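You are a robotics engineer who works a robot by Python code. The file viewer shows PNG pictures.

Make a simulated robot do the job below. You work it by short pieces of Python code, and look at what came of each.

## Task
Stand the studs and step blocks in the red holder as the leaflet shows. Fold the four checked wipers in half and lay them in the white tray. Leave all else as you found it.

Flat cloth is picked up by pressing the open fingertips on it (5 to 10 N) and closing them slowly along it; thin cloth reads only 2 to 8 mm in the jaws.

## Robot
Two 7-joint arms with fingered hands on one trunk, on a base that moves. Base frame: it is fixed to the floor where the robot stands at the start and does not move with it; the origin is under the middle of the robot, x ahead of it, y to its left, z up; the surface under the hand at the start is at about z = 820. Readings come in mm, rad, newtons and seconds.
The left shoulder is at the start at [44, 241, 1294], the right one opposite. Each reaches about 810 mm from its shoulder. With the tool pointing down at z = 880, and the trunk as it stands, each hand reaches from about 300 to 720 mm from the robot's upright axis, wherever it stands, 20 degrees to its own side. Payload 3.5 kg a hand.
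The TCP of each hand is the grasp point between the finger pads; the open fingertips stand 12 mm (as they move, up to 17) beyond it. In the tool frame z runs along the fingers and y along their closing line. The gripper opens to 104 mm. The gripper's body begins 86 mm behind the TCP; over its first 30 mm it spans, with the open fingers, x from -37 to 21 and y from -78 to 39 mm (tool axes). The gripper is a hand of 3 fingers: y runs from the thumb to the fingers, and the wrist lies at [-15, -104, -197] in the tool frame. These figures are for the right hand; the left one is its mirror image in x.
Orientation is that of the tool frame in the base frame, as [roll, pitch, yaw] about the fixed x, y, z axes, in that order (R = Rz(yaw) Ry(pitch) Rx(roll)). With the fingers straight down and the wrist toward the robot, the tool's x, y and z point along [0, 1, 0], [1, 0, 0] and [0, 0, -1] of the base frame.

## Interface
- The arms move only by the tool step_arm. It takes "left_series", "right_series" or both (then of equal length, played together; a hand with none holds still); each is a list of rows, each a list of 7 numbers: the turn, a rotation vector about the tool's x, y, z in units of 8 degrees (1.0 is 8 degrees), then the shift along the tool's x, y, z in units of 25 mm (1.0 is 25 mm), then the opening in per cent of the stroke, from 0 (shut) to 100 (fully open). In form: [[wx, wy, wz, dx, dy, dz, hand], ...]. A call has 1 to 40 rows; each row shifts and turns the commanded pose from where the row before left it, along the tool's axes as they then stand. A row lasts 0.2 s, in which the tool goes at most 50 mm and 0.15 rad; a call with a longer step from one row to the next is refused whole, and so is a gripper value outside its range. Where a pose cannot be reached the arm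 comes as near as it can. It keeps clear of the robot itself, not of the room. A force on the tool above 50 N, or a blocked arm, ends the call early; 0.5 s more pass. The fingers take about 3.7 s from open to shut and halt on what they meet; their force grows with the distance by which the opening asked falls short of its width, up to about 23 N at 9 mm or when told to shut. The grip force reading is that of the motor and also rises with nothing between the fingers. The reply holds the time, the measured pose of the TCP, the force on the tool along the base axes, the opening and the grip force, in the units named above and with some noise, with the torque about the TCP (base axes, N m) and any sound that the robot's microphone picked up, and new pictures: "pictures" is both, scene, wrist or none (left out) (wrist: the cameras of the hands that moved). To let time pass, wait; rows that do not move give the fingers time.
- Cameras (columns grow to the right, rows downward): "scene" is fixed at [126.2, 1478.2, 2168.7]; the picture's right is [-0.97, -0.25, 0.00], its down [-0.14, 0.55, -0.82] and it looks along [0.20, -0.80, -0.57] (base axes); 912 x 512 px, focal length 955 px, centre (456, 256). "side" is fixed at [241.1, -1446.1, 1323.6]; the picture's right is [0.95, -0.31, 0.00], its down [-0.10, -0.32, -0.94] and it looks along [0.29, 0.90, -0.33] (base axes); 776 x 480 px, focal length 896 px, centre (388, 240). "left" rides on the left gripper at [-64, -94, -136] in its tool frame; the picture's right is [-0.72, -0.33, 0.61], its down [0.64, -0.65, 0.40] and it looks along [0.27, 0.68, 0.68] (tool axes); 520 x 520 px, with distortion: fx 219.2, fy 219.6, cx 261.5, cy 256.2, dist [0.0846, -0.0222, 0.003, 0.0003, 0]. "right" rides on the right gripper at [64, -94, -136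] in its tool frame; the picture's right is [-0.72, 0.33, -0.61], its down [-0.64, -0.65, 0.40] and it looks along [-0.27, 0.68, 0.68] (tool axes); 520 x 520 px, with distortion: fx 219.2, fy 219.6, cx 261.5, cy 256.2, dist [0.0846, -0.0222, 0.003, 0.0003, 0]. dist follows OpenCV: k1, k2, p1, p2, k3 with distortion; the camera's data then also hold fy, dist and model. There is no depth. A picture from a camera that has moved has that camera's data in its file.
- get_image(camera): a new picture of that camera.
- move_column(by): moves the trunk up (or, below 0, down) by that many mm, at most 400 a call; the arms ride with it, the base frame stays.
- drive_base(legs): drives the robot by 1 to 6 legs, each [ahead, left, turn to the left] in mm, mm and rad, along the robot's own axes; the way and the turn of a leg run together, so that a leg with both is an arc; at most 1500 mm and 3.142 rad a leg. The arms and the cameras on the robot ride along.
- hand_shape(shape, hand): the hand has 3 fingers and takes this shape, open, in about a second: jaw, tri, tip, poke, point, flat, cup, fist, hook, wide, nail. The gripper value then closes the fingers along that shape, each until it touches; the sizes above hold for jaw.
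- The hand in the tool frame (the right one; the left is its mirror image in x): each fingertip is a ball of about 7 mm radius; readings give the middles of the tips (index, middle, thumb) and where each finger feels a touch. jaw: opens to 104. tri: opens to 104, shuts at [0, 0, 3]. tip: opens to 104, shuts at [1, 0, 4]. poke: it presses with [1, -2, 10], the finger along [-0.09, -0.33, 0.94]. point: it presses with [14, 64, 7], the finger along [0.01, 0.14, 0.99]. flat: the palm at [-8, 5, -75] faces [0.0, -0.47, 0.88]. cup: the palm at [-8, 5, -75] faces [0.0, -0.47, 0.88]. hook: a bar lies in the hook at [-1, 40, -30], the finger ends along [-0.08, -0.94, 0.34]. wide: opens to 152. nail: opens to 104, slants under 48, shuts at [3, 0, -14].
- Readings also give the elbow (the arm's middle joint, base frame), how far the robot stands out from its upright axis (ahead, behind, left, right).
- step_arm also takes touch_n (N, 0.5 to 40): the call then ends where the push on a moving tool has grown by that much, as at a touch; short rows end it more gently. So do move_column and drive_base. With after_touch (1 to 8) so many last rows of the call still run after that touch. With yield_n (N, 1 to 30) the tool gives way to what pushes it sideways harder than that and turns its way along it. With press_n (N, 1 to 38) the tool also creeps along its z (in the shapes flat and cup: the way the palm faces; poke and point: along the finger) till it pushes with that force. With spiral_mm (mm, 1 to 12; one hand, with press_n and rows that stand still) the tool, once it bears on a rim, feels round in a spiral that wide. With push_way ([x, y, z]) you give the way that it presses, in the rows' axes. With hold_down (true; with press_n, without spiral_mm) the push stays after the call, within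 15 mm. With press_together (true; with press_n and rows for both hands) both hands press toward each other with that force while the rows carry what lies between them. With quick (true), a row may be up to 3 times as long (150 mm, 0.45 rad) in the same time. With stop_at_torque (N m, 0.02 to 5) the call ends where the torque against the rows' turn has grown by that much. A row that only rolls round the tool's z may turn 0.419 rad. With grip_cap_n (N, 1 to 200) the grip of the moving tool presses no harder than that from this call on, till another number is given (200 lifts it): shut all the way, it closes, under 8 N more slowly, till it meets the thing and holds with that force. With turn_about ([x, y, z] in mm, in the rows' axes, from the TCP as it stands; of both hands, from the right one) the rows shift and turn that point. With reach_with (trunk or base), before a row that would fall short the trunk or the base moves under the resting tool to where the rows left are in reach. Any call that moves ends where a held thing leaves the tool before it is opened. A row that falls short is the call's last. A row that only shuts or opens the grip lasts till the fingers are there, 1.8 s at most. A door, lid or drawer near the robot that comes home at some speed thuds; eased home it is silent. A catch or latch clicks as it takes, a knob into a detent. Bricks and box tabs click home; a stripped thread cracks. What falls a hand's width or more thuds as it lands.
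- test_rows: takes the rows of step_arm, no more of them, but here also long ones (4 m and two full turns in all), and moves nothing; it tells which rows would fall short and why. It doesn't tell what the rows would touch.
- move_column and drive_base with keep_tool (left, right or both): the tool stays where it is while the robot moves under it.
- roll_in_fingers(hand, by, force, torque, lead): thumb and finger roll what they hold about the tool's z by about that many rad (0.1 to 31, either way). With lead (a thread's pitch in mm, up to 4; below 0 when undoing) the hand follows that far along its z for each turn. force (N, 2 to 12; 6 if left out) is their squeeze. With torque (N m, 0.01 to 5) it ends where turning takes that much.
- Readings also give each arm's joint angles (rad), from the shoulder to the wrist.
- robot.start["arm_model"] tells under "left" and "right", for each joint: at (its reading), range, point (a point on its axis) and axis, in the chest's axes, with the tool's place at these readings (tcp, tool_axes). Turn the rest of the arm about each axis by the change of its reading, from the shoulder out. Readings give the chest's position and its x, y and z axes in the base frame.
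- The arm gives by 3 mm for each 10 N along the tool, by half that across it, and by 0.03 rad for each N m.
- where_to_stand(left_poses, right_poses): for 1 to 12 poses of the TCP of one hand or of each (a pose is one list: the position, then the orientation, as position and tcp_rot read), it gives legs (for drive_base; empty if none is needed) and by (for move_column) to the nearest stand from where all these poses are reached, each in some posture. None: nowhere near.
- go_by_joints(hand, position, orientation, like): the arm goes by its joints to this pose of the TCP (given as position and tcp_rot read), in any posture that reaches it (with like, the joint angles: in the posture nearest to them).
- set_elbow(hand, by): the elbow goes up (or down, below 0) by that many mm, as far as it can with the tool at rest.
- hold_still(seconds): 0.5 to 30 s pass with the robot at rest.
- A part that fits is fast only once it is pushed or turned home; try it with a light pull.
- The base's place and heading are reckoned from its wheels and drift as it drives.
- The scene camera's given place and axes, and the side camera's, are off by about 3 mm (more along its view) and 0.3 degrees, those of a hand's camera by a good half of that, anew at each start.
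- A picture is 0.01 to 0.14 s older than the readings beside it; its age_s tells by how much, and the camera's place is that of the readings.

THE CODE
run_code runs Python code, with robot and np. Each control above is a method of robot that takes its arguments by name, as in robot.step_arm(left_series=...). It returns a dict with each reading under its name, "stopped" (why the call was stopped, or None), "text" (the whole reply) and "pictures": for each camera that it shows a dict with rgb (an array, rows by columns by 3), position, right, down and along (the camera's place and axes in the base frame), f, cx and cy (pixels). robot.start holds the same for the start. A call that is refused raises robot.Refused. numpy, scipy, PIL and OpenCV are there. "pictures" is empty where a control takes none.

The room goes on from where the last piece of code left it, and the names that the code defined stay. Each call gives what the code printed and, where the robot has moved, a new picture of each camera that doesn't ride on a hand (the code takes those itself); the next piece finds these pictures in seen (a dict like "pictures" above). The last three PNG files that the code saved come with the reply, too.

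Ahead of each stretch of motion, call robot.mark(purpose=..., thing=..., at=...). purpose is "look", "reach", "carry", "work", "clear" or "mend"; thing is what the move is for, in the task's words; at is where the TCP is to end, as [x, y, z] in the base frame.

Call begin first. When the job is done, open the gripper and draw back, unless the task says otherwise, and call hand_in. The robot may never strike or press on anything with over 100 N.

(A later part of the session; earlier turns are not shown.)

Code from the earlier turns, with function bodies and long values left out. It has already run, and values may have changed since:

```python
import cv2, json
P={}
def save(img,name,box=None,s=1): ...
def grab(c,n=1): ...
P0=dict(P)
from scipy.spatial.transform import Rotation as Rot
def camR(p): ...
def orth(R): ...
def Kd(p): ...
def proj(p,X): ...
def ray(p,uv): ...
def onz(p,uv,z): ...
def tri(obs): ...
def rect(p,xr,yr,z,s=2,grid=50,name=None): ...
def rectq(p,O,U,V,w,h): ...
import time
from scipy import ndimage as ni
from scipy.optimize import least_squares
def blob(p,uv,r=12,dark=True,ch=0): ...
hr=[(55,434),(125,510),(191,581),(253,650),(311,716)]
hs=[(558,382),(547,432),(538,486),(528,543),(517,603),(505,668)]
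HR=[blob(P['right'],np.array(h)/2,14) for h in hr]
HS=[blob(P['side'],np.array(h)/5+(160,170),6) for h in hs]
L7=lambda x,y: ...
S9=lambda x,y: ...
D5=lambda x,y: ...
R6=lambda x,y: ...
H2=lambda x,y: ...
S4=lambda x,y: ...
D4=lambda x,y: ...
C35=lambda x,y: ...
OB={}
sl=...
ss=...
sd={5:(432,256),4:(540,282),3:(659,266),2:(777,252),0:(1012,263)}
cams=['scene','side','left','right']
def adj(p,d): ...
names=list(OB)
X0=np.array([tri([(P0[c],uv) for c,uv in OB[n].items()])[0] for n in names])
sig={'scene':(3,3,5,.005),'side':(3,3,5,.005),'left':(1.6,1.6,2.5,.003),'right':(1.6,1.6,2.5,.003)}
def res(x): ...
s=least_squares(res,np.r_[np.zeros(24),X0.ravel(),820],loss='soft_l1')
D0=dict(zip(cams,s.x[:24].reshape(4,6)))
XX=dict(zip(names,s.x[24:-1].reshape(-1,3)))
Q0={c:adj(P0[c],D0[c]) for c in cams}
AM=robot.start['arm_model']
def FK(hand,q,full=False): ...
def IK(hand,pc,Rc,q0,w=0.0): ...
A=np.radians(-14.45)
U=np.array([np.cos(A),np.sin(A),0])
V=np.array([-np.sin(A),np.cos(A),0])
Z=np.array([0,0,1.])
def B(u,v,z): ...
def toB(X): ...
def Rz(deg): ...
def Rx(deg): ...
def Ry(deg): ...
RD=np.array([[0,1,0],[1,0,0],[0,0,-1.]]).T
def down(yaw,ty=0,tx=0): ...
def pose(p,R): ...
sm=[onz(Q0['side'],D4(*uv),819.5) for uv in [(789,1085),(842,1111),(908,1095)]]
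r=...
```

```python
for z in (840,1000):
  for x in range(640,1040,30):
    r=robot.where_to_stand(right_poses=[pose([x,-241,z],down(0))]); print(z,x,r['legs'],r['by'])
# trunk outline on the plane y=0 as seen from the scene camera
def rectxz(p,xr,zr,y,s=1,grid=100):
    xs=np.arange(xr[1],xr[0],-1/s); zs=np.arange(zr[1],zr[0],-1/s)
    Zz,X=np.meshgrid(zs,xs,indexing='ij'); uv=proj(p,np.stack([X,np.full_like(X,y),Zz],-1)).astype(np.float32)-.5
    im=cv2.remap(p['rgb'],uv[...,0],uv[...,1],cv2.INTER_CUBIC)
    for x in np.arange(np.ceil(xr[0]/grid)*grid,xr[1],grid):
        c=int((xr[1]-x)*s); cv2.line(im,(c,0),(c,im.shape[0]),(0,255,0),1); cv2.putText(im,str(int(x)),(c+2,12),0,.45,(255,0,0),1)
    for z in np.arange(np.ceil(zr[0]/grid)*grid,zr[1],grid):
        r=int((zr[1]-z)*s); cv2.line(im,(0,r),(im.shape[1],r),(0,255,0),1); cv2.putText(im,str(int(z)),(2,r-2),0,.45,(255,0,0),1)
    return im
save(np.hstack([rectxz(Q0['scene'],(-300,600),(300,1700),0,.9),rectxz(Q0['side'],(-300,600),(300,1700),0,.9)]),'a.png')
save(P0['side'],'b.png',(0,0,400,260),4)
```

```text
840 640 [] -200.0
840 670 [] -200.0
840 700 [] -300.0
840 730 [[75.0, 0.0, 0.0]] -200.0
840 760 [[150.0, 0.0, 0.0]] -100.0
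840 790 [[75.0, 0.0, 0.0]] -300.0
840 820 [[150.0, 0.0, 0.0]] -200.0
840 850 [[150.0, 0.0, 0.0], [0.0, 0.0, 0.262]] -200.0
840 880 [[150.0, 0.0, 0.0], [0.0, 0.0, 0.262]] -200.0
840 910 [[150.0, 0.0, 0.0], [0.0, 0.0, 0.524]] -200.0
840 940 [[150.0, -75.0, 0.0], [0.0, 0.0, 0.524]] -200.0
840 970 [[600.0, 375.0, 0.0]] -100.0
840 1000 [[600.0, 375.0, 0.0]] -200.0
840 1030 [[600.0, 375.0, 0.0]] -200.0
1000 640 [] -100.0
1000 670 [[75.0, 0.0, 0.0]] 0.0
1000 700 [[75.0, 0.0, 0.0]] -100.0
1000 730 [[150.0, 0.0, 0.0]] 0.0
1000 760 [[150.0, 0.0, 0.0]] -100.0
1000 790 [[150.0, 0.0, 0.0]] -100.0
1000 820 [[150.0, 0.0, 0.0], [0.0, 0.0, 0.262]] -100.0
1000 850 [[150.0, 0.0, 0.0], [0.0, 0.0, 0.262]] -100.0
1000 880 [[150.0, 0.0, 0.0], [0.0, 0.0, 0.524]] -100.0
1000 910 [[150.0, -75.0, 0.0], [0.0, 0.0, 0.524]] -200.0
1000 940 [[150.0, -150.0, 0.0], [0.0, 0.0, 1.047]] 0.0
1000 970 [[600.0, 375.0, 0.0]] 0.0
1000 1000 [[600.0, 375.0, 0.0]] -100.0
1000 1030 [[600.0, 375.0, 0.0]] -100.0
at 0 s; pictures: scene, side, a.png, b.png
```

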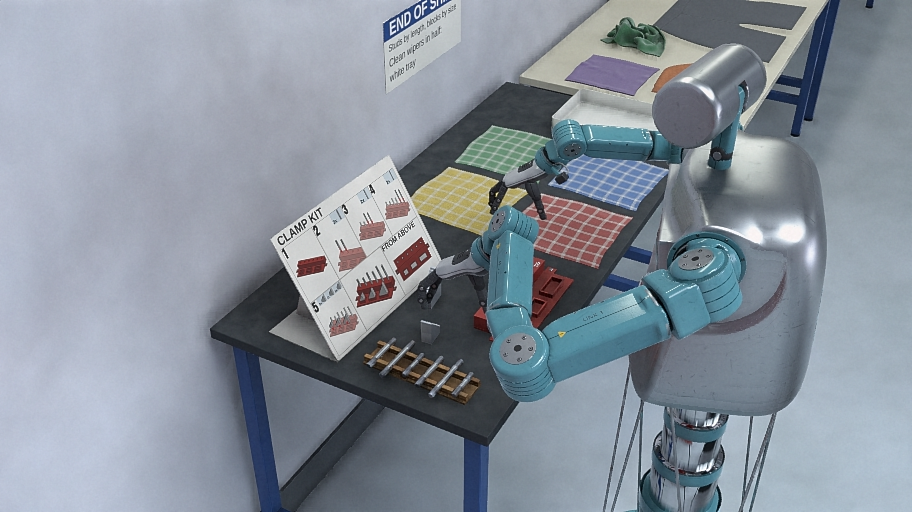

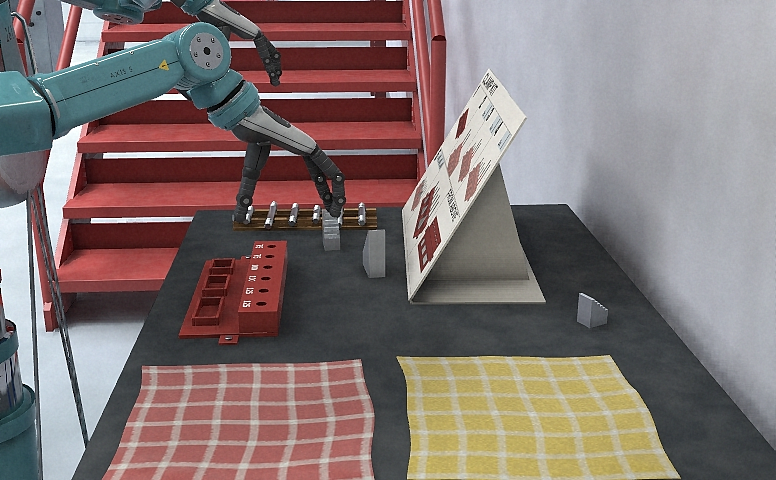

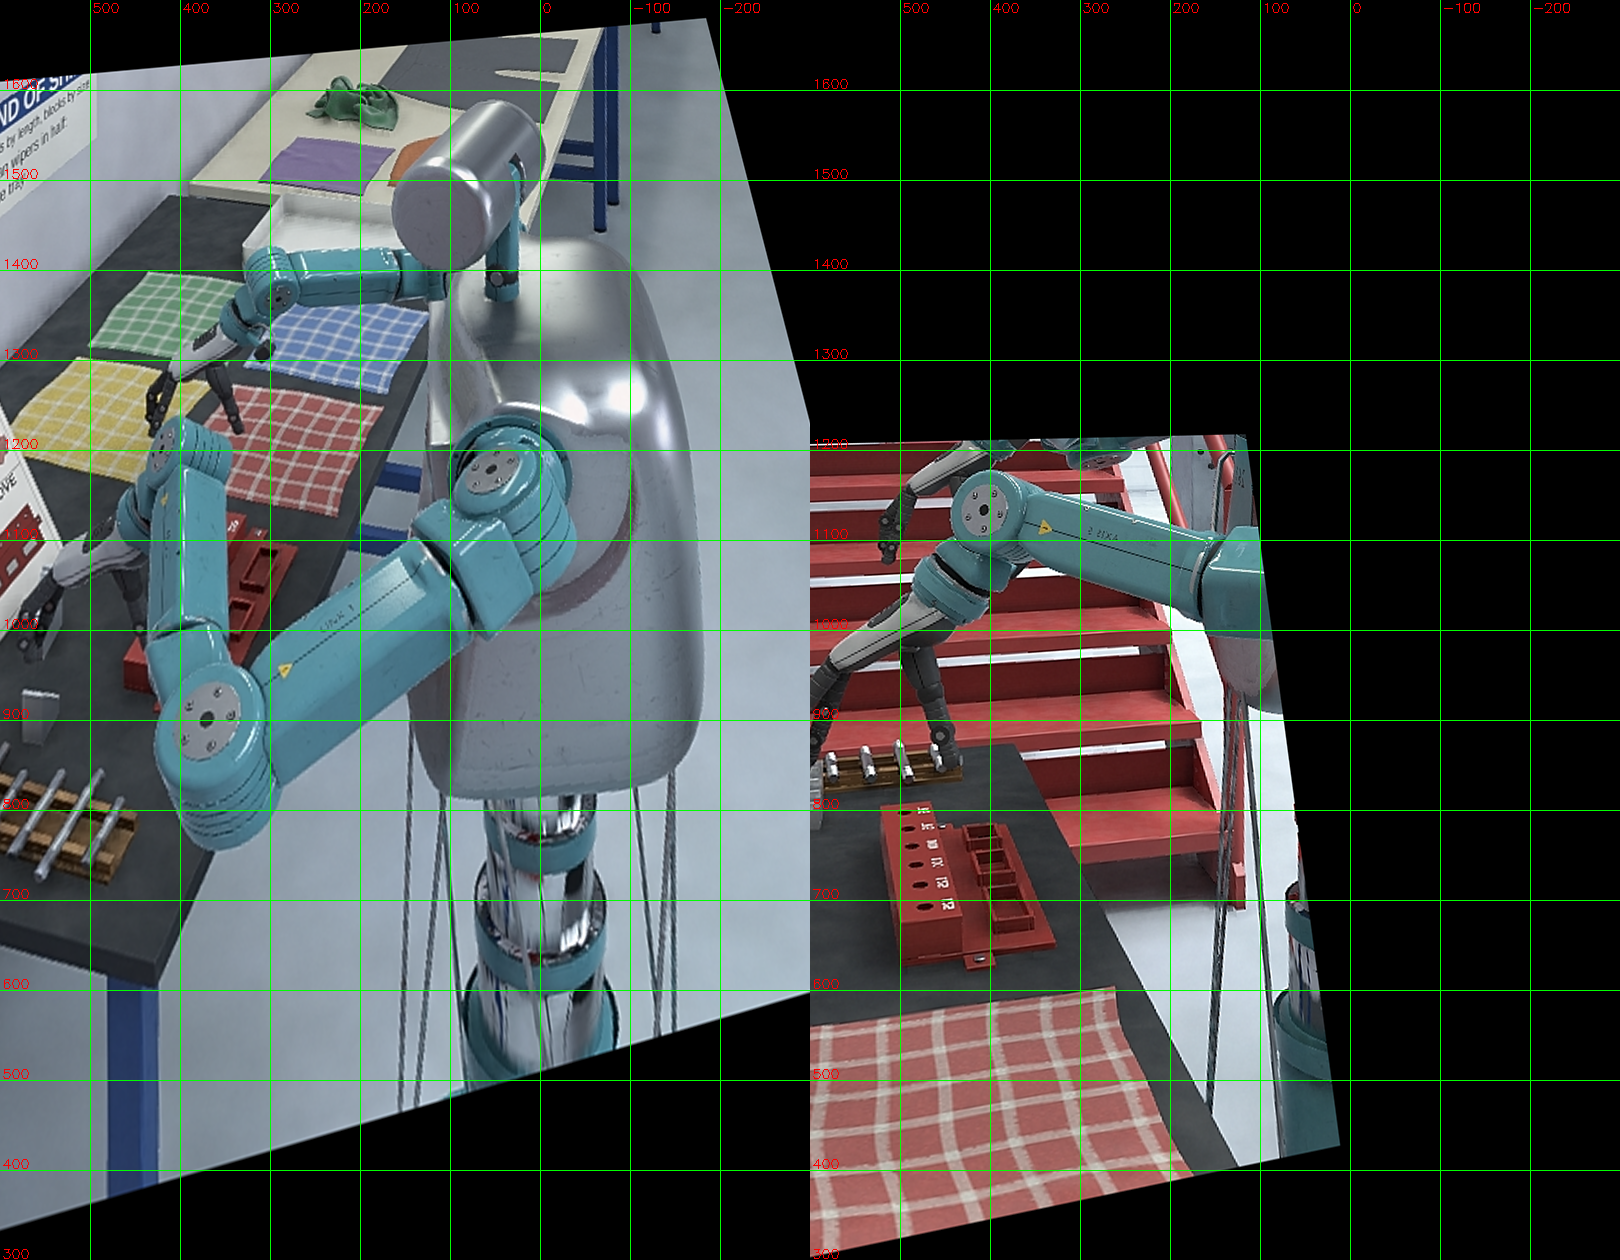

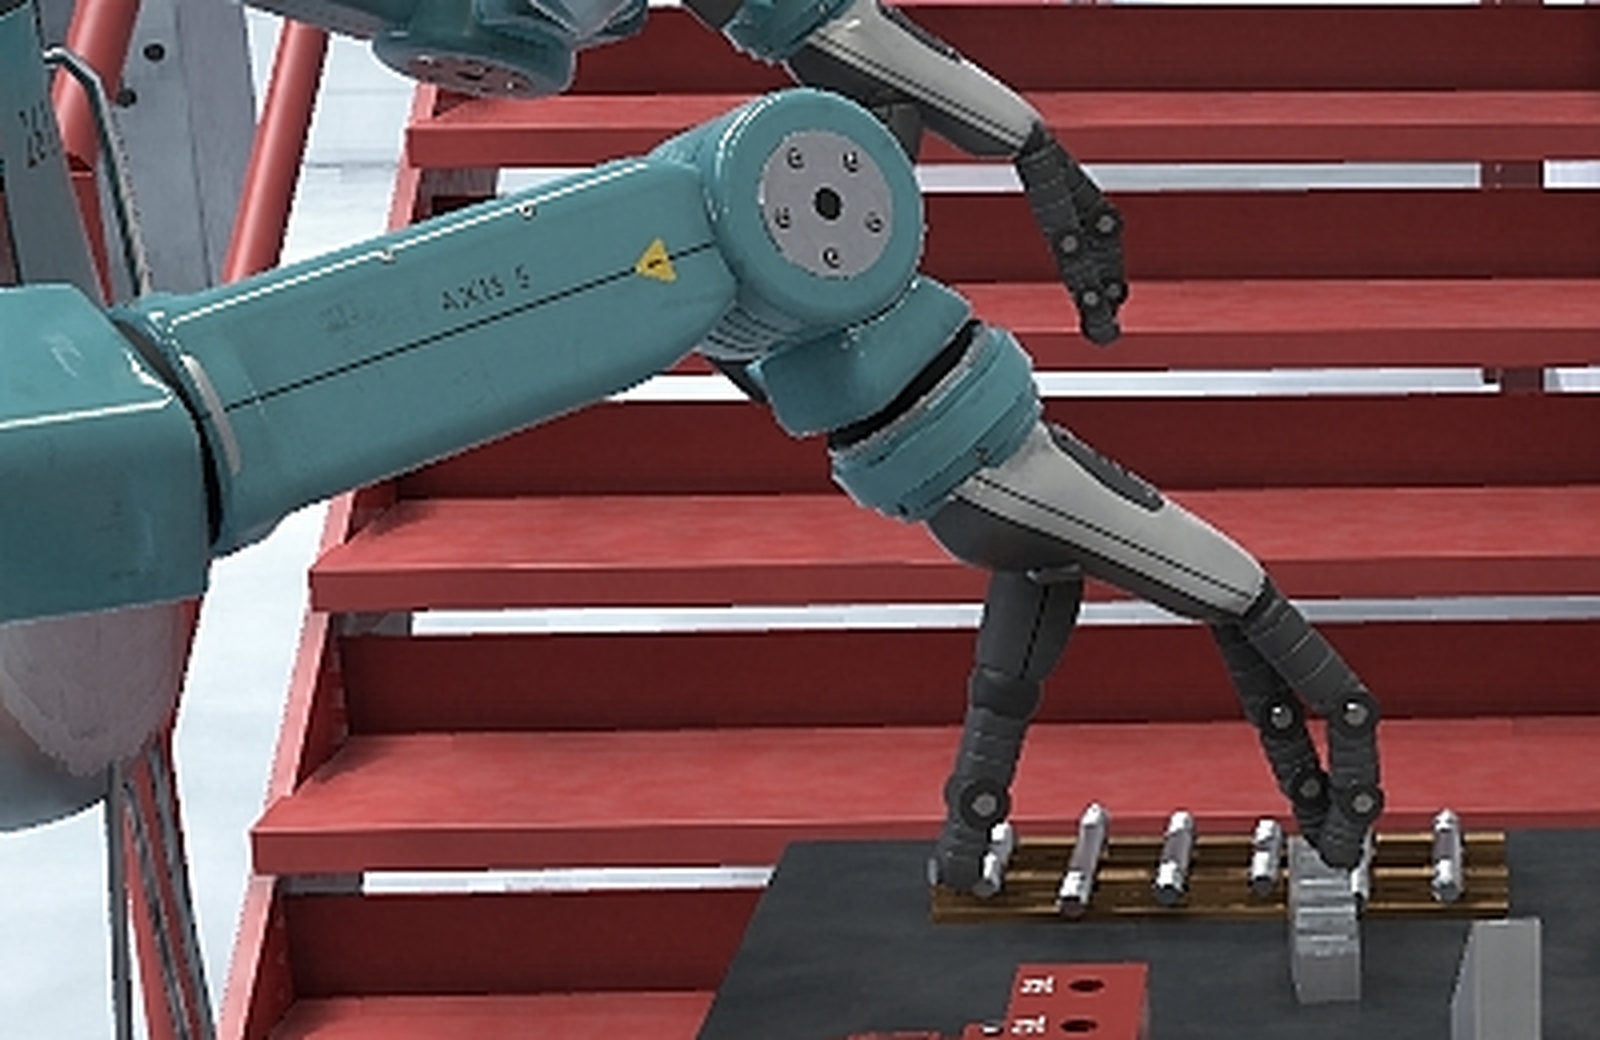

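```python
from scipy.spatial.transform import Slerp
ST={'last':robot.start}
def meas(hand,r=None):
    r=r or ST['last']; return np.array(r[hand+'_position'],float),Rot.from_euler('xyz',r[hand+'_tcp_rot']).as_matrix()
CMD={h:meas(h) for h in ('left','right')}; GR={'left':100.,'right':100.}
def torows(p,R,seq):
    rows=[]
    for p2,R2,g in seq:
        w=Rot.from_matrix(R.T@R2).as_rotvec()/np.radians(8); d=R.T@(p2-p)/25
        rows.append([*map(float,w),*map(float,d),float(np.clip(g,0,100))]); p,R=p2,R2
    return rows
def timing(p,R,wps,v0=170,w0=0.62):
    ts=[]
    for w in wps:
        p2,R2=np.array(w[0],float),w[1]; v=w[3] if len(w)>3 and w[3] else v0
        ts.append(max(np.linalg.norm(p2-p)/v,Rot.from_matrix(R.T@R2).magnitude()/w0,w[4] if len(w)>4 else 0,0.02)); p,R=p2,R2
    return ts
def sample(p,R,g,wps,ts,sm=0.4):
    T=np.r_[0,np.cumsum(ts)]; n=int(np.ceil((T[-1]+sm)/0.2-1e-6)); T=T*(n*0.2-sm)/T[-1]
    Ps=np.array([p]+[w[0] for w in wps],float); sl=Slerp(T,Rot.from_matrix([R]+[w[1] for w in wps]))
    Gs=[g]
    for w in wps: Gs.append(Gs[-1] if len(w)<3 or w[2] is None else w[2])
    out=[]
    for k in range(1,n+1):
        tt=np.clip(k*0.2-np.linspace(0,sm,15),0,T[-1])
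        pk=np.array([np.interp(tt,T,Ps[:,i]).mean() for i in range(3)])
        out.append((pk,sl(tt).mean().as_matrix(),np.interp(min(k*0.2,T[-1]),T,Gs)))
    out[-1]=(Ps[-1],wps[-1][1],Gs[-1]); return out
def plan(hand,wps,sm=0.4,**k):
    p,R=CMD[hand]; return sample(p,R,GR[hand],wps,timing(p,R,wps,**k),sm)
def test(hand,poses,shift=np.zeros(3),Rb=np.eye(3),start=None):
    p,R=start or CMD[hand]
    seq=[(Rb.T@(np.array(a)-shift),Rb.T@b,GR[hand]) for a,b,*_ in poses]
    return robot.test_rows(**{hand+'_series':torows(p,R,seq)})
ang=np.degrees(A)
TILT=8
def Rpick(t=TILT): return down(-15.7,-t)
def Rplace(zyaw,t=TILT):   # stud upright; tool z heads zyaw (base frame), dips by t
    z=np.array([np.cos(np.radians(zyaw)),np.sin(np.radians(zyaw)),0]); y=np.cross(z,Z); R=np.array([Z,y,z]).T
    return R@Ry(-t)
print(Rpick(),Rplace(20))
print(Rpick().T@V, Rplace(20).T@Z)
HO=[B(491.9,-36.8-44*i,855) for i in range(6)]
SC=[(XX[f'S{i}L']+XX[f'S{i}R'])/2 for i in range(6)]
print('stairs',onz(Q0['side'],(50,330),0),onz(Q0['side'],(130,300),0))
sh=np.array([69,147,0.])
for zy in (5,20):
  for si,hi in [(5,0),(0,3),(1,5)]:
    ps=[(SC[si]+Z*100,Rpick()),(SC[si],Rpick()),(SC[si]+Z*100,Rpick()),(HO[hi]+Z*100,Rplace(zy)),(HO[hi]+Z*22,Rplace(zy))]
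    r=test('right',ps,sh); print(zy,si,hi,r['text'])
print(r)
```

```text
[[ 0.27  0.96 -0.04]
 [ 0.95 -0.27 -0.13]
 [-0.14  0.   -0.99]] [[ 0.13  0.34  0.93]
 [ 0.05 -0.94  0.34]
 [ 0.99  0.   -0.14]]
[ 0.99 -0.02 -0.14] [ 0.99  0.   -0.14]
stairs [  -4.07 1589.34    0.  ] [ 271.56 1775.4     0.  ]
5 5 0 right hand would fall short: row 5 (row 5: joint 7 at its end (1 is at the shoulder); short by 78.0 mm and 0.017 rad; another posture of the arm reaches the last pose; with reach_with the robot looks for a place from which the rows are in reach)
right fingertips at the last pose, as now bent (base frame): [[407.0, -363.0, 883.0], [406.0, -364.0, 866.0], [395.0, -246.0, 877.0]]
5 0 3 right hand would fall short: row 4, 5 (row 4: the arm would meet the robot's body; short by 4.0 mm and 0.017 rad; another posture of the arm reaches the last pose; with reach_with the robot looks for a place from which the rows are in reach)
right fingertips at the last pose, as now bent (base frame): [[374.0, -491.0, 883.0], [373.0, -492.0, 866.0], [362.0, -374.0, 877.0]]
5 1 5 every row is in reach
right fingertips at the last pose, as now bent (base frame): [[352.0, -576.0, 883.0], [351.0, -577.0, 866.0], [340.0, -459.0, 877.0]]
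20 5 0 right hand would fall short: row 5 (row 5: the arm would meet the robot's body; short by 77.0 mm and 0.0 rad; another posture of the arm reaches the last pose; with reach_with the robot looks for a place from which the rows are in reach)
right fingertips at the last pose, as now bent (base frame): [[422.0, -359.0, 883.0], [421.0, -360.0, 866.0], [380.0, -249.0, 877.0]]
20 0 3 every row is in reach
right fingertips at the last pose, as now bent (base frame): [[389.0, -486.0, 883.0], [388.0, -488.0, 866.0], [347.0, -377.0, 877.0]]
20 1 5 every row is in reach
right fingertips at the last pose, as now bent (base frame): [[367.0, -572.0, 883.0], [366.0, -573.0, 866.0], [325.0, -462.0, 877.0]]
{'stopped': None, 'text': 'every row is in reach\nright fingertips at the last pose, as now bent (base frame): [[367.0, -572.0, 883.0], [366.0, -573.0, 866.0], [325.0, -462.0, 877.0]]', 'every row is in reach': '', 'right fingertips at the last pose, as now bent (base frame)': [[367.0, -572.0, 883.0], [366.0, -573.0, 866.0], [325.0, -462.0, 877.0]], 'pictures': {}}
at 0 s; pictures: scene, side
```

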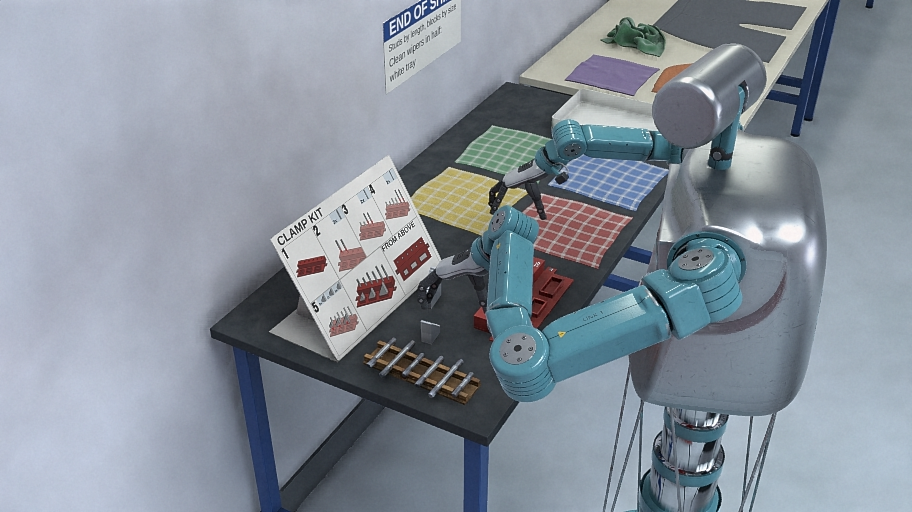

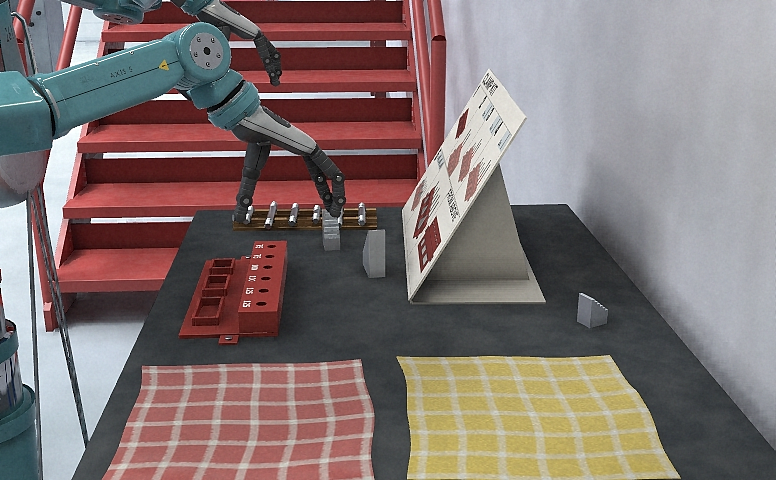

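```python
t0=time.time()
def short(r):
    t=r['text'].split('\n')[0]
    return 'ok' if t.startswith('every') else t[t.find('short:')+6:][:75]
def studseq(si,hi,zy,t=TILT):
    return [(SC[si]+Z*70,Rpick(t)),(SC[si],Rpick(t)),(SC[si]+Z*90,Rpick(t)),(HO[hi]+Z*110,Rplace(zy,t)),(HO[hi]+Z*22,Rplace(zy,t))]
for sh,hd in [((69,147),0),((50,220),0),((20,200),0),((60,280),0),((40,200),15)]:
  for zy in (20,35,50):
    print(sh,hd,zy,[short(test('right',studseq(si,hi,zy),np.array([*sh,0.]),Rz(hd))) for si,hi in [(5,0),(2,1),(0,3),(1,5)]])
print(time.time()-t0)
```

```text
(69, 147) 0 20 [" row 5 (row 5: the arm would meet the robot's body; short by 75.0 mm and 0.", 'ok', 'ok', 'ok']
(69, 147) 0 35 ['ok', 'ok', 'ok', 'ok']
(69, 147) 0 50 ['ok', 'ok', 'ok', 'ok']
(50, 220) 0 20 ['ok', 'ok', 'ok', 'ok']
(50, 220) 0 35 ['ok', 'ok', 'ok', 'ok']
(50, 220) 0 50 ['ok', 'ok', 'ok', ' row 5 (row 5: the arm is stretched; short by 32.0 mm and 0.0 rad; the last']
(20, 200) 0 20 ['ok', 'ok', 'ok', 'ok']
(20, 200) 0 35 ['ok', 'ok', 'ok', 'ok']
(20, 200) 0 50 ['ok', 'ok', 'ok', ' row 5 (row 5: the arm is stretched; short by 20.0 mm and 0.0 rad; the last']
(60, 280) 0 20 ['ok', 'ok', 'ok', 'ok']
(60, 280) 0 35 ['ok', 'ok', 'ok', ' row 5 (row 5: the arm is stretched; short by 30.0 mm and 0.0 rad; the last']
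(60, 280) 0 50 ['ok', 'ok', ' row 5 (row 5: the arm is stretched; short by 9.0 mm and 0.0 rad; the last ', ' row 4, 5 (row 4: the arm is stretched; short by 16.0 mm and 0.052 rad; the']
(40, 200) 15 20 [" row 5 (row 5: the arm would meet the robot's body; short by 88.0 mm and 0.", 'ok', 'ok', 'ok']
(40, 200) 15 35 ['ok', 'ok', 'ok', 'ok']
(40, 200) 15 50 ['ok', 'ok', 'ok', ' row 5 (row 5: the arm is stretched; short by 20.0 mm and 0.0 rad; the last']
5.687582731246948
at 0 s; pictures: scene, side
```

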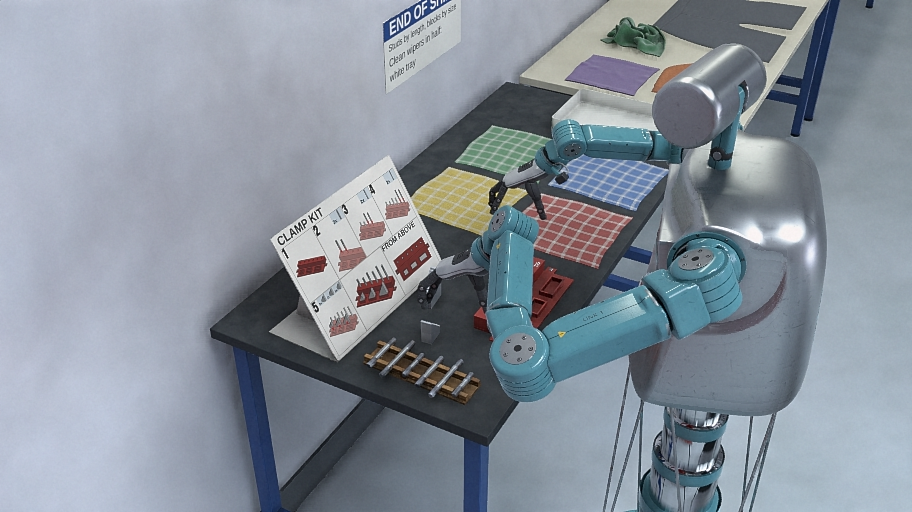

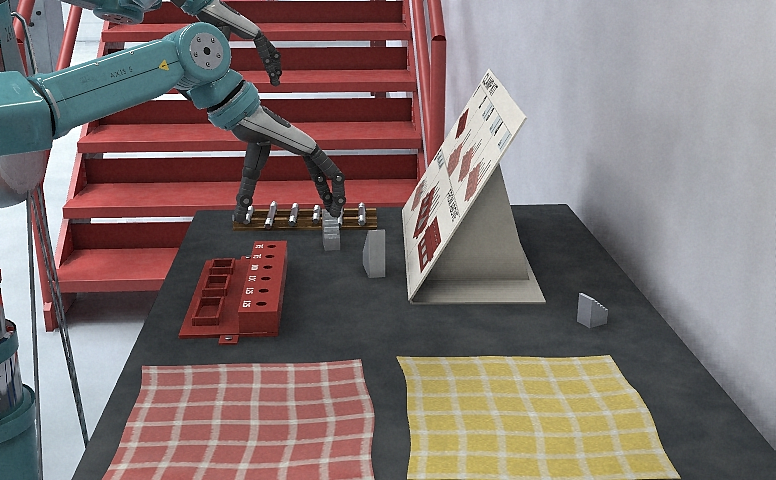

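```python
def rectB(p,ur,vr,z,s=2,grid=20,name=None,lab=True):
    us=np.arange(ur[1],ur[0],-1/s)-0.5/s; vs=np.arange(vr[1],vr[0],-1/s)-0.5/s
    Uu,Vv=np.meshgrid(us,vs,indexing='ij')
    X=Uu[...,None]*U+Vv[...,None]*V+z*Z
    uv=proj(p,X).astype(np.float32)-0.5
    im=cv2.remap(p['rgb'],uv[...,0],uv[...,1],cv2.INTER_CUBIC)
    if grid:
        ov=im.copy()
        for x in np.arange(np.ceil(ur[0]/grid)*grid,ur[1],grid):
            r=int((ur[1]-x)*s); cv2.line(ov,(0,r),(im.shape[1],r),(0,255,255),1)
        for y in np.arange(np.ceil(vr[0]/grid)*grid,vr[1],grid):
            c=int((vr[1]-y)*s); cv2.line(ov,(c,0),(c,im.shape[0]),(0,255,255),1)
        im=cv2.addWeighted(im,0.7,ov,0.3,0)
        for x in np.arange(np.ceil(ur[0]/grid)*grid,ur[1],grid):
            r=int((ur[1]-x)*s); cv2.putText(im,str(int(x)),(2,r-2),0,0.45,(255,255,0),1)
        for y in np.arange(np.ceil(vr[0]/grid)*grid,vr[1],grid):
            c=int((vr[1]-y)*s); cv2.putText(im,str(int(y)),(c+2,12),0,0.45,(255,255,0),1)
    if name: save(im,name)
    return im
save(np.vstack([rectB(Q0['right'],(380,520),(-310,10),835,4),rectB(Q0['side'],(380,520),(-310,10),835,4)]),'a.png')
for sh in [(45,190),(60,170),(70,140)]:
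  sh=np.array([*sh,0.])
  print(sh,[short(test('right',studseq(si,hi,28),sh)) for si,hi in [(5,0),(2,1),(3,2),(0,3),(4,4),(1,5)]])
  ps=[(B(648,-58,930),down(ang+6)),(B(648,-58,850),down(ang+6)),(B(648,-58,1000),down(ang+6)),(B(420,-220,1000),down(ang)),(B(420,-220,855),down(ang))]
  print('big',short(test('right',ps,sh)))
  for sg in (1,-1):
    ps=[(B(583,61,930),down(ang+5)),(B(583,61,845),down(ang+5)),(B(583,61,980),down(ang+5)),(B(500,-30,990),down(ang+sg*90)),(B(420,-130,980),down(ang+sg*178)),(B(420,-130,850),down(ang+sg*179))]
    print('med',sg,short(test('right',ps,sh)),'| left',short(test('left',ps,sh)))
```

```text
[ 45. 190.   0.] ['ok', 'ok', 'ok', 'ok', 'ok', 'ok']
big ok
med 1 ok | left  row 1, 2, 3, 4, 5, 6 (row 1: joint 2 at its end (1 is at the shoulder); sh
med -1  row 5, 6 (row 5: joint 6, 7 at its end (1 is at the shoulder); short by 99 | left  row 1, 2, 3, 4, 5, 6 (row 1: joint 2 at its end (1 is at the shoulder); sh
[ 60. 170.   0.] ['ok', 'ok', 'ok', 'ok', 'ok', 'ok']
big ok
med 1 ok | left  row 1, 2, 3, 4, 5, 6 (row 1: joint 2 at its end (1 is at the shoulder); sh
med -1  row 5, 6 (row 5: joint 6, 7 at its end (1 is at the shoulder); short by 11 | left  row 1, 2, 3, 4, 5, 6 (row 1: joint 2 at its end (1 is at the shoulder); sh
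[ 70. 140.   0.] ['ok', 'ok', 'ok', 'ok', 'ok', 'ok']
big ok
med 1 ok | left  row 1, 2, 3, 4, 5, 6 (row 1: joint 2 at its end (1 is at the shoulder); sh
med -1  row 5, 6 (row 5: joint 6, 7 at its end (1 is at the shoulder); short by 12 | left  row 1, 2, 3, 4, 5, 6 (row 1: joint 2 at its end (1 is at the shoulder); sh
at 0 s; pictures: scene, side, a.png
```

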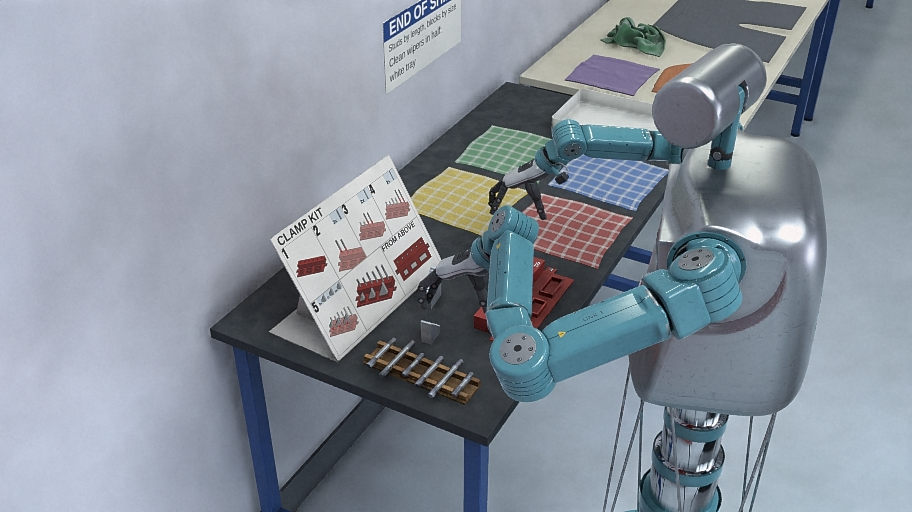

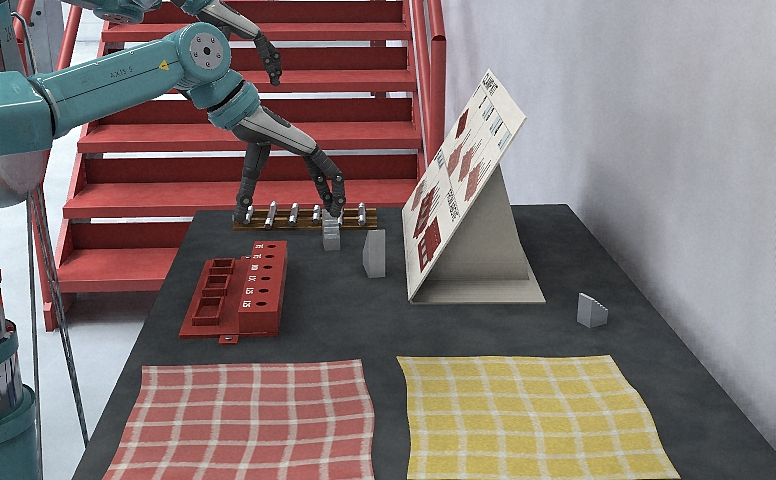

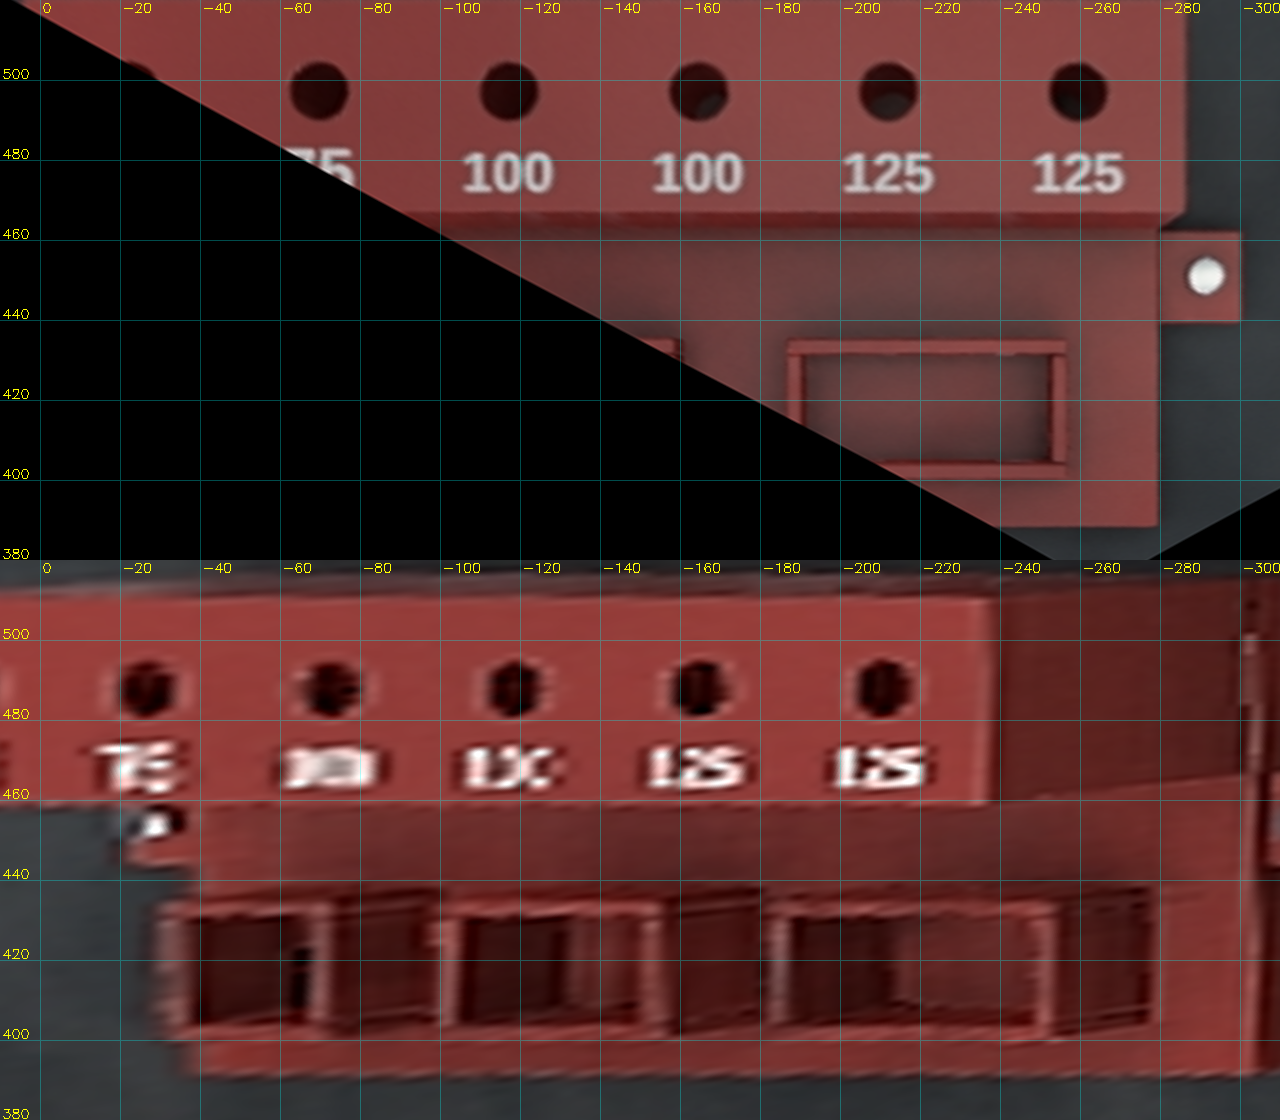

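```python
def show(r,hands=('left','right')):
    print('t',r.get('time'),'stopped:',r.get('stopped'),'base',r.get('robot x, y, heading'),'chest',r.get('chest position'))
    for h in hands:
        p,R=meas(h,r); dp=p-CMD[h][0]; dr=Rot.from_matrix(CMD[h][1].T@R).as_rotvec()
        print(' ',h,'B',toB(p),'err',dp,np.degrees(dr),'F',r[h+'_contact_force'],'w',r[h+'_gripper_width'],'gf',r[h+'_grasp_force'],'elb',r[h+'_elbow'])
        print('    q',r[h+'_joint angles'],'tips',r[h+'_fingertips'])
    known=('left_','right_','time','trunk travel','robot x','stands out','chest')
    for l in r['text'].split('\n'):
        if not l.startswith(known) or 'touch' in l or 'feel' in l: print('  >',l)
robot.mark(purpose='reach',thing='first 75 mm stud',at=[504.,-203.,983.])
r=robot.drive_base(legs=[[55,180,0]]); ST['last']=r
print(r['text'])
```

```text
time: 2.0
left_position: [528.9, 274.5, 1066.6]
left_tcp_rot: [3.142, 0.0, 1.569]
left_contact_force: [0.1, 0.1, -0.3]
left_moment: [-0.01, -0.01, 0.0]
left_gripper_width: 103.7
left_grasp_force: 0.1
left_shape: jaw
left_fingertips: [[-6.3, 58.3, 3.3], [10.7, 59.0, 3.6], [-0.5, -59.4, 1.7]]
left_joint angles: [1.218, 0.546, -1.201, 2.053, 0.67, -1.696, 1.267]
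left_elbow: [353.0, 551.0, 1193.0]
right_position: [503.6, -206.8, 982.6]
right_tcp_rot: [-3.142, 0.0, 1.569]
right_contact_force: [0.4, -0.1, -0.1]
right_moment: [0.02, 0.06, -0.01]
right_gripper_width: 103.7
right_grasp_force: 0.1
right_shape: jaw
right_fingertips: [[6.5, 57.7, 3.4], [-10.8, 58.6, 3.8], [-0.4, -59.0, 2.1]]
right_joint angles: [0.155, 1.042, -0.143, 2.018, 0.778, -1.18, 0.494]
right_elbow: [141.0, -321.0, 1142.0]
trunk travel left (down, up): [-390.0, 364.0]
robot x, y, heading: [54.3, 178.6, -0.008]
stands out: [550.0, 240.0, 440.0, 580.0]
chest position: [79.5, 177.0, 1295.8]
chest axes: [[0.9978, -0.002, -0.0668], [0.002, 1.0, 0.0005], [0.0668, -0.0006, 0.9978]]
at 2 s; pictures: scene, side
```

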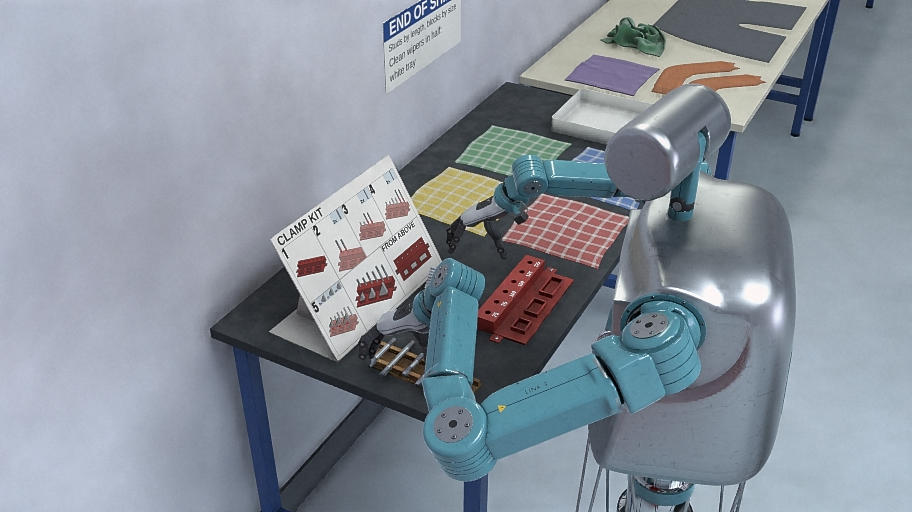

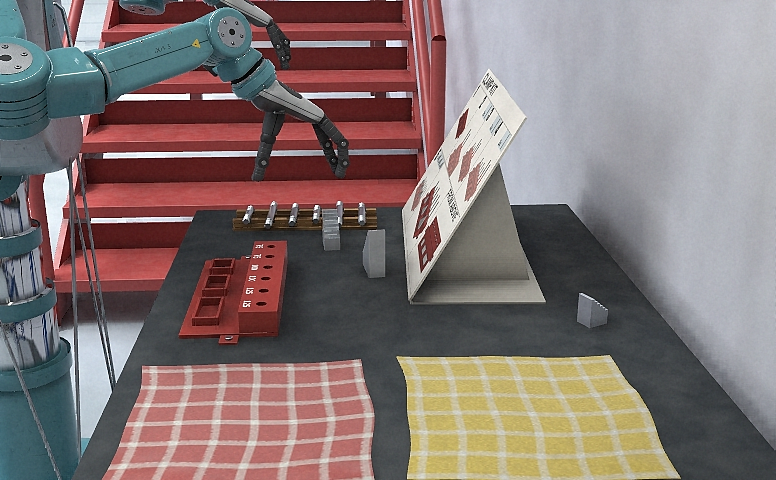

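```python
for h in ('left','right'): CMD[h]=meas(h)
P1={c:grab(c,4) for c in cams}
Q1={c:adj(P1[c],D0[c]) for c in cams}
print({k:v for k,v in P1['right'].items() if k!='rgb'})
save(P1['right'],'a.png',s=2.5)
save(np.vstack([rectB(Q1['right'],(380,700),(-310,280),855,2.4),rectB(Q1['scene'],(380,520),(-310,280),855,2.4)]),'b.png')
rectB(Q1['scene'],(300,1000),(-1400,-300),820,1.4,50,'c.png')
```

```text
{'position': array([ 409.6, -142.3, 1118.3]), 'right': array([ 0.33, -0.72,  0.61]), 'down': array([-0.65, -0.64, -0.4 ]), 'along': array([ 0.68, -0.27, -0.68]), 'f': 219.2, 'cx': 261.5, 'cy': 256.2, 'fy': 219.6, 'dist': array([ 0.08, -0.02,  0.  ,  0.  ,  0.  ]), 'model': 'radial', 'age_s': 0.021}
at 2 s; pictures: a.png, b.png, c.png
```

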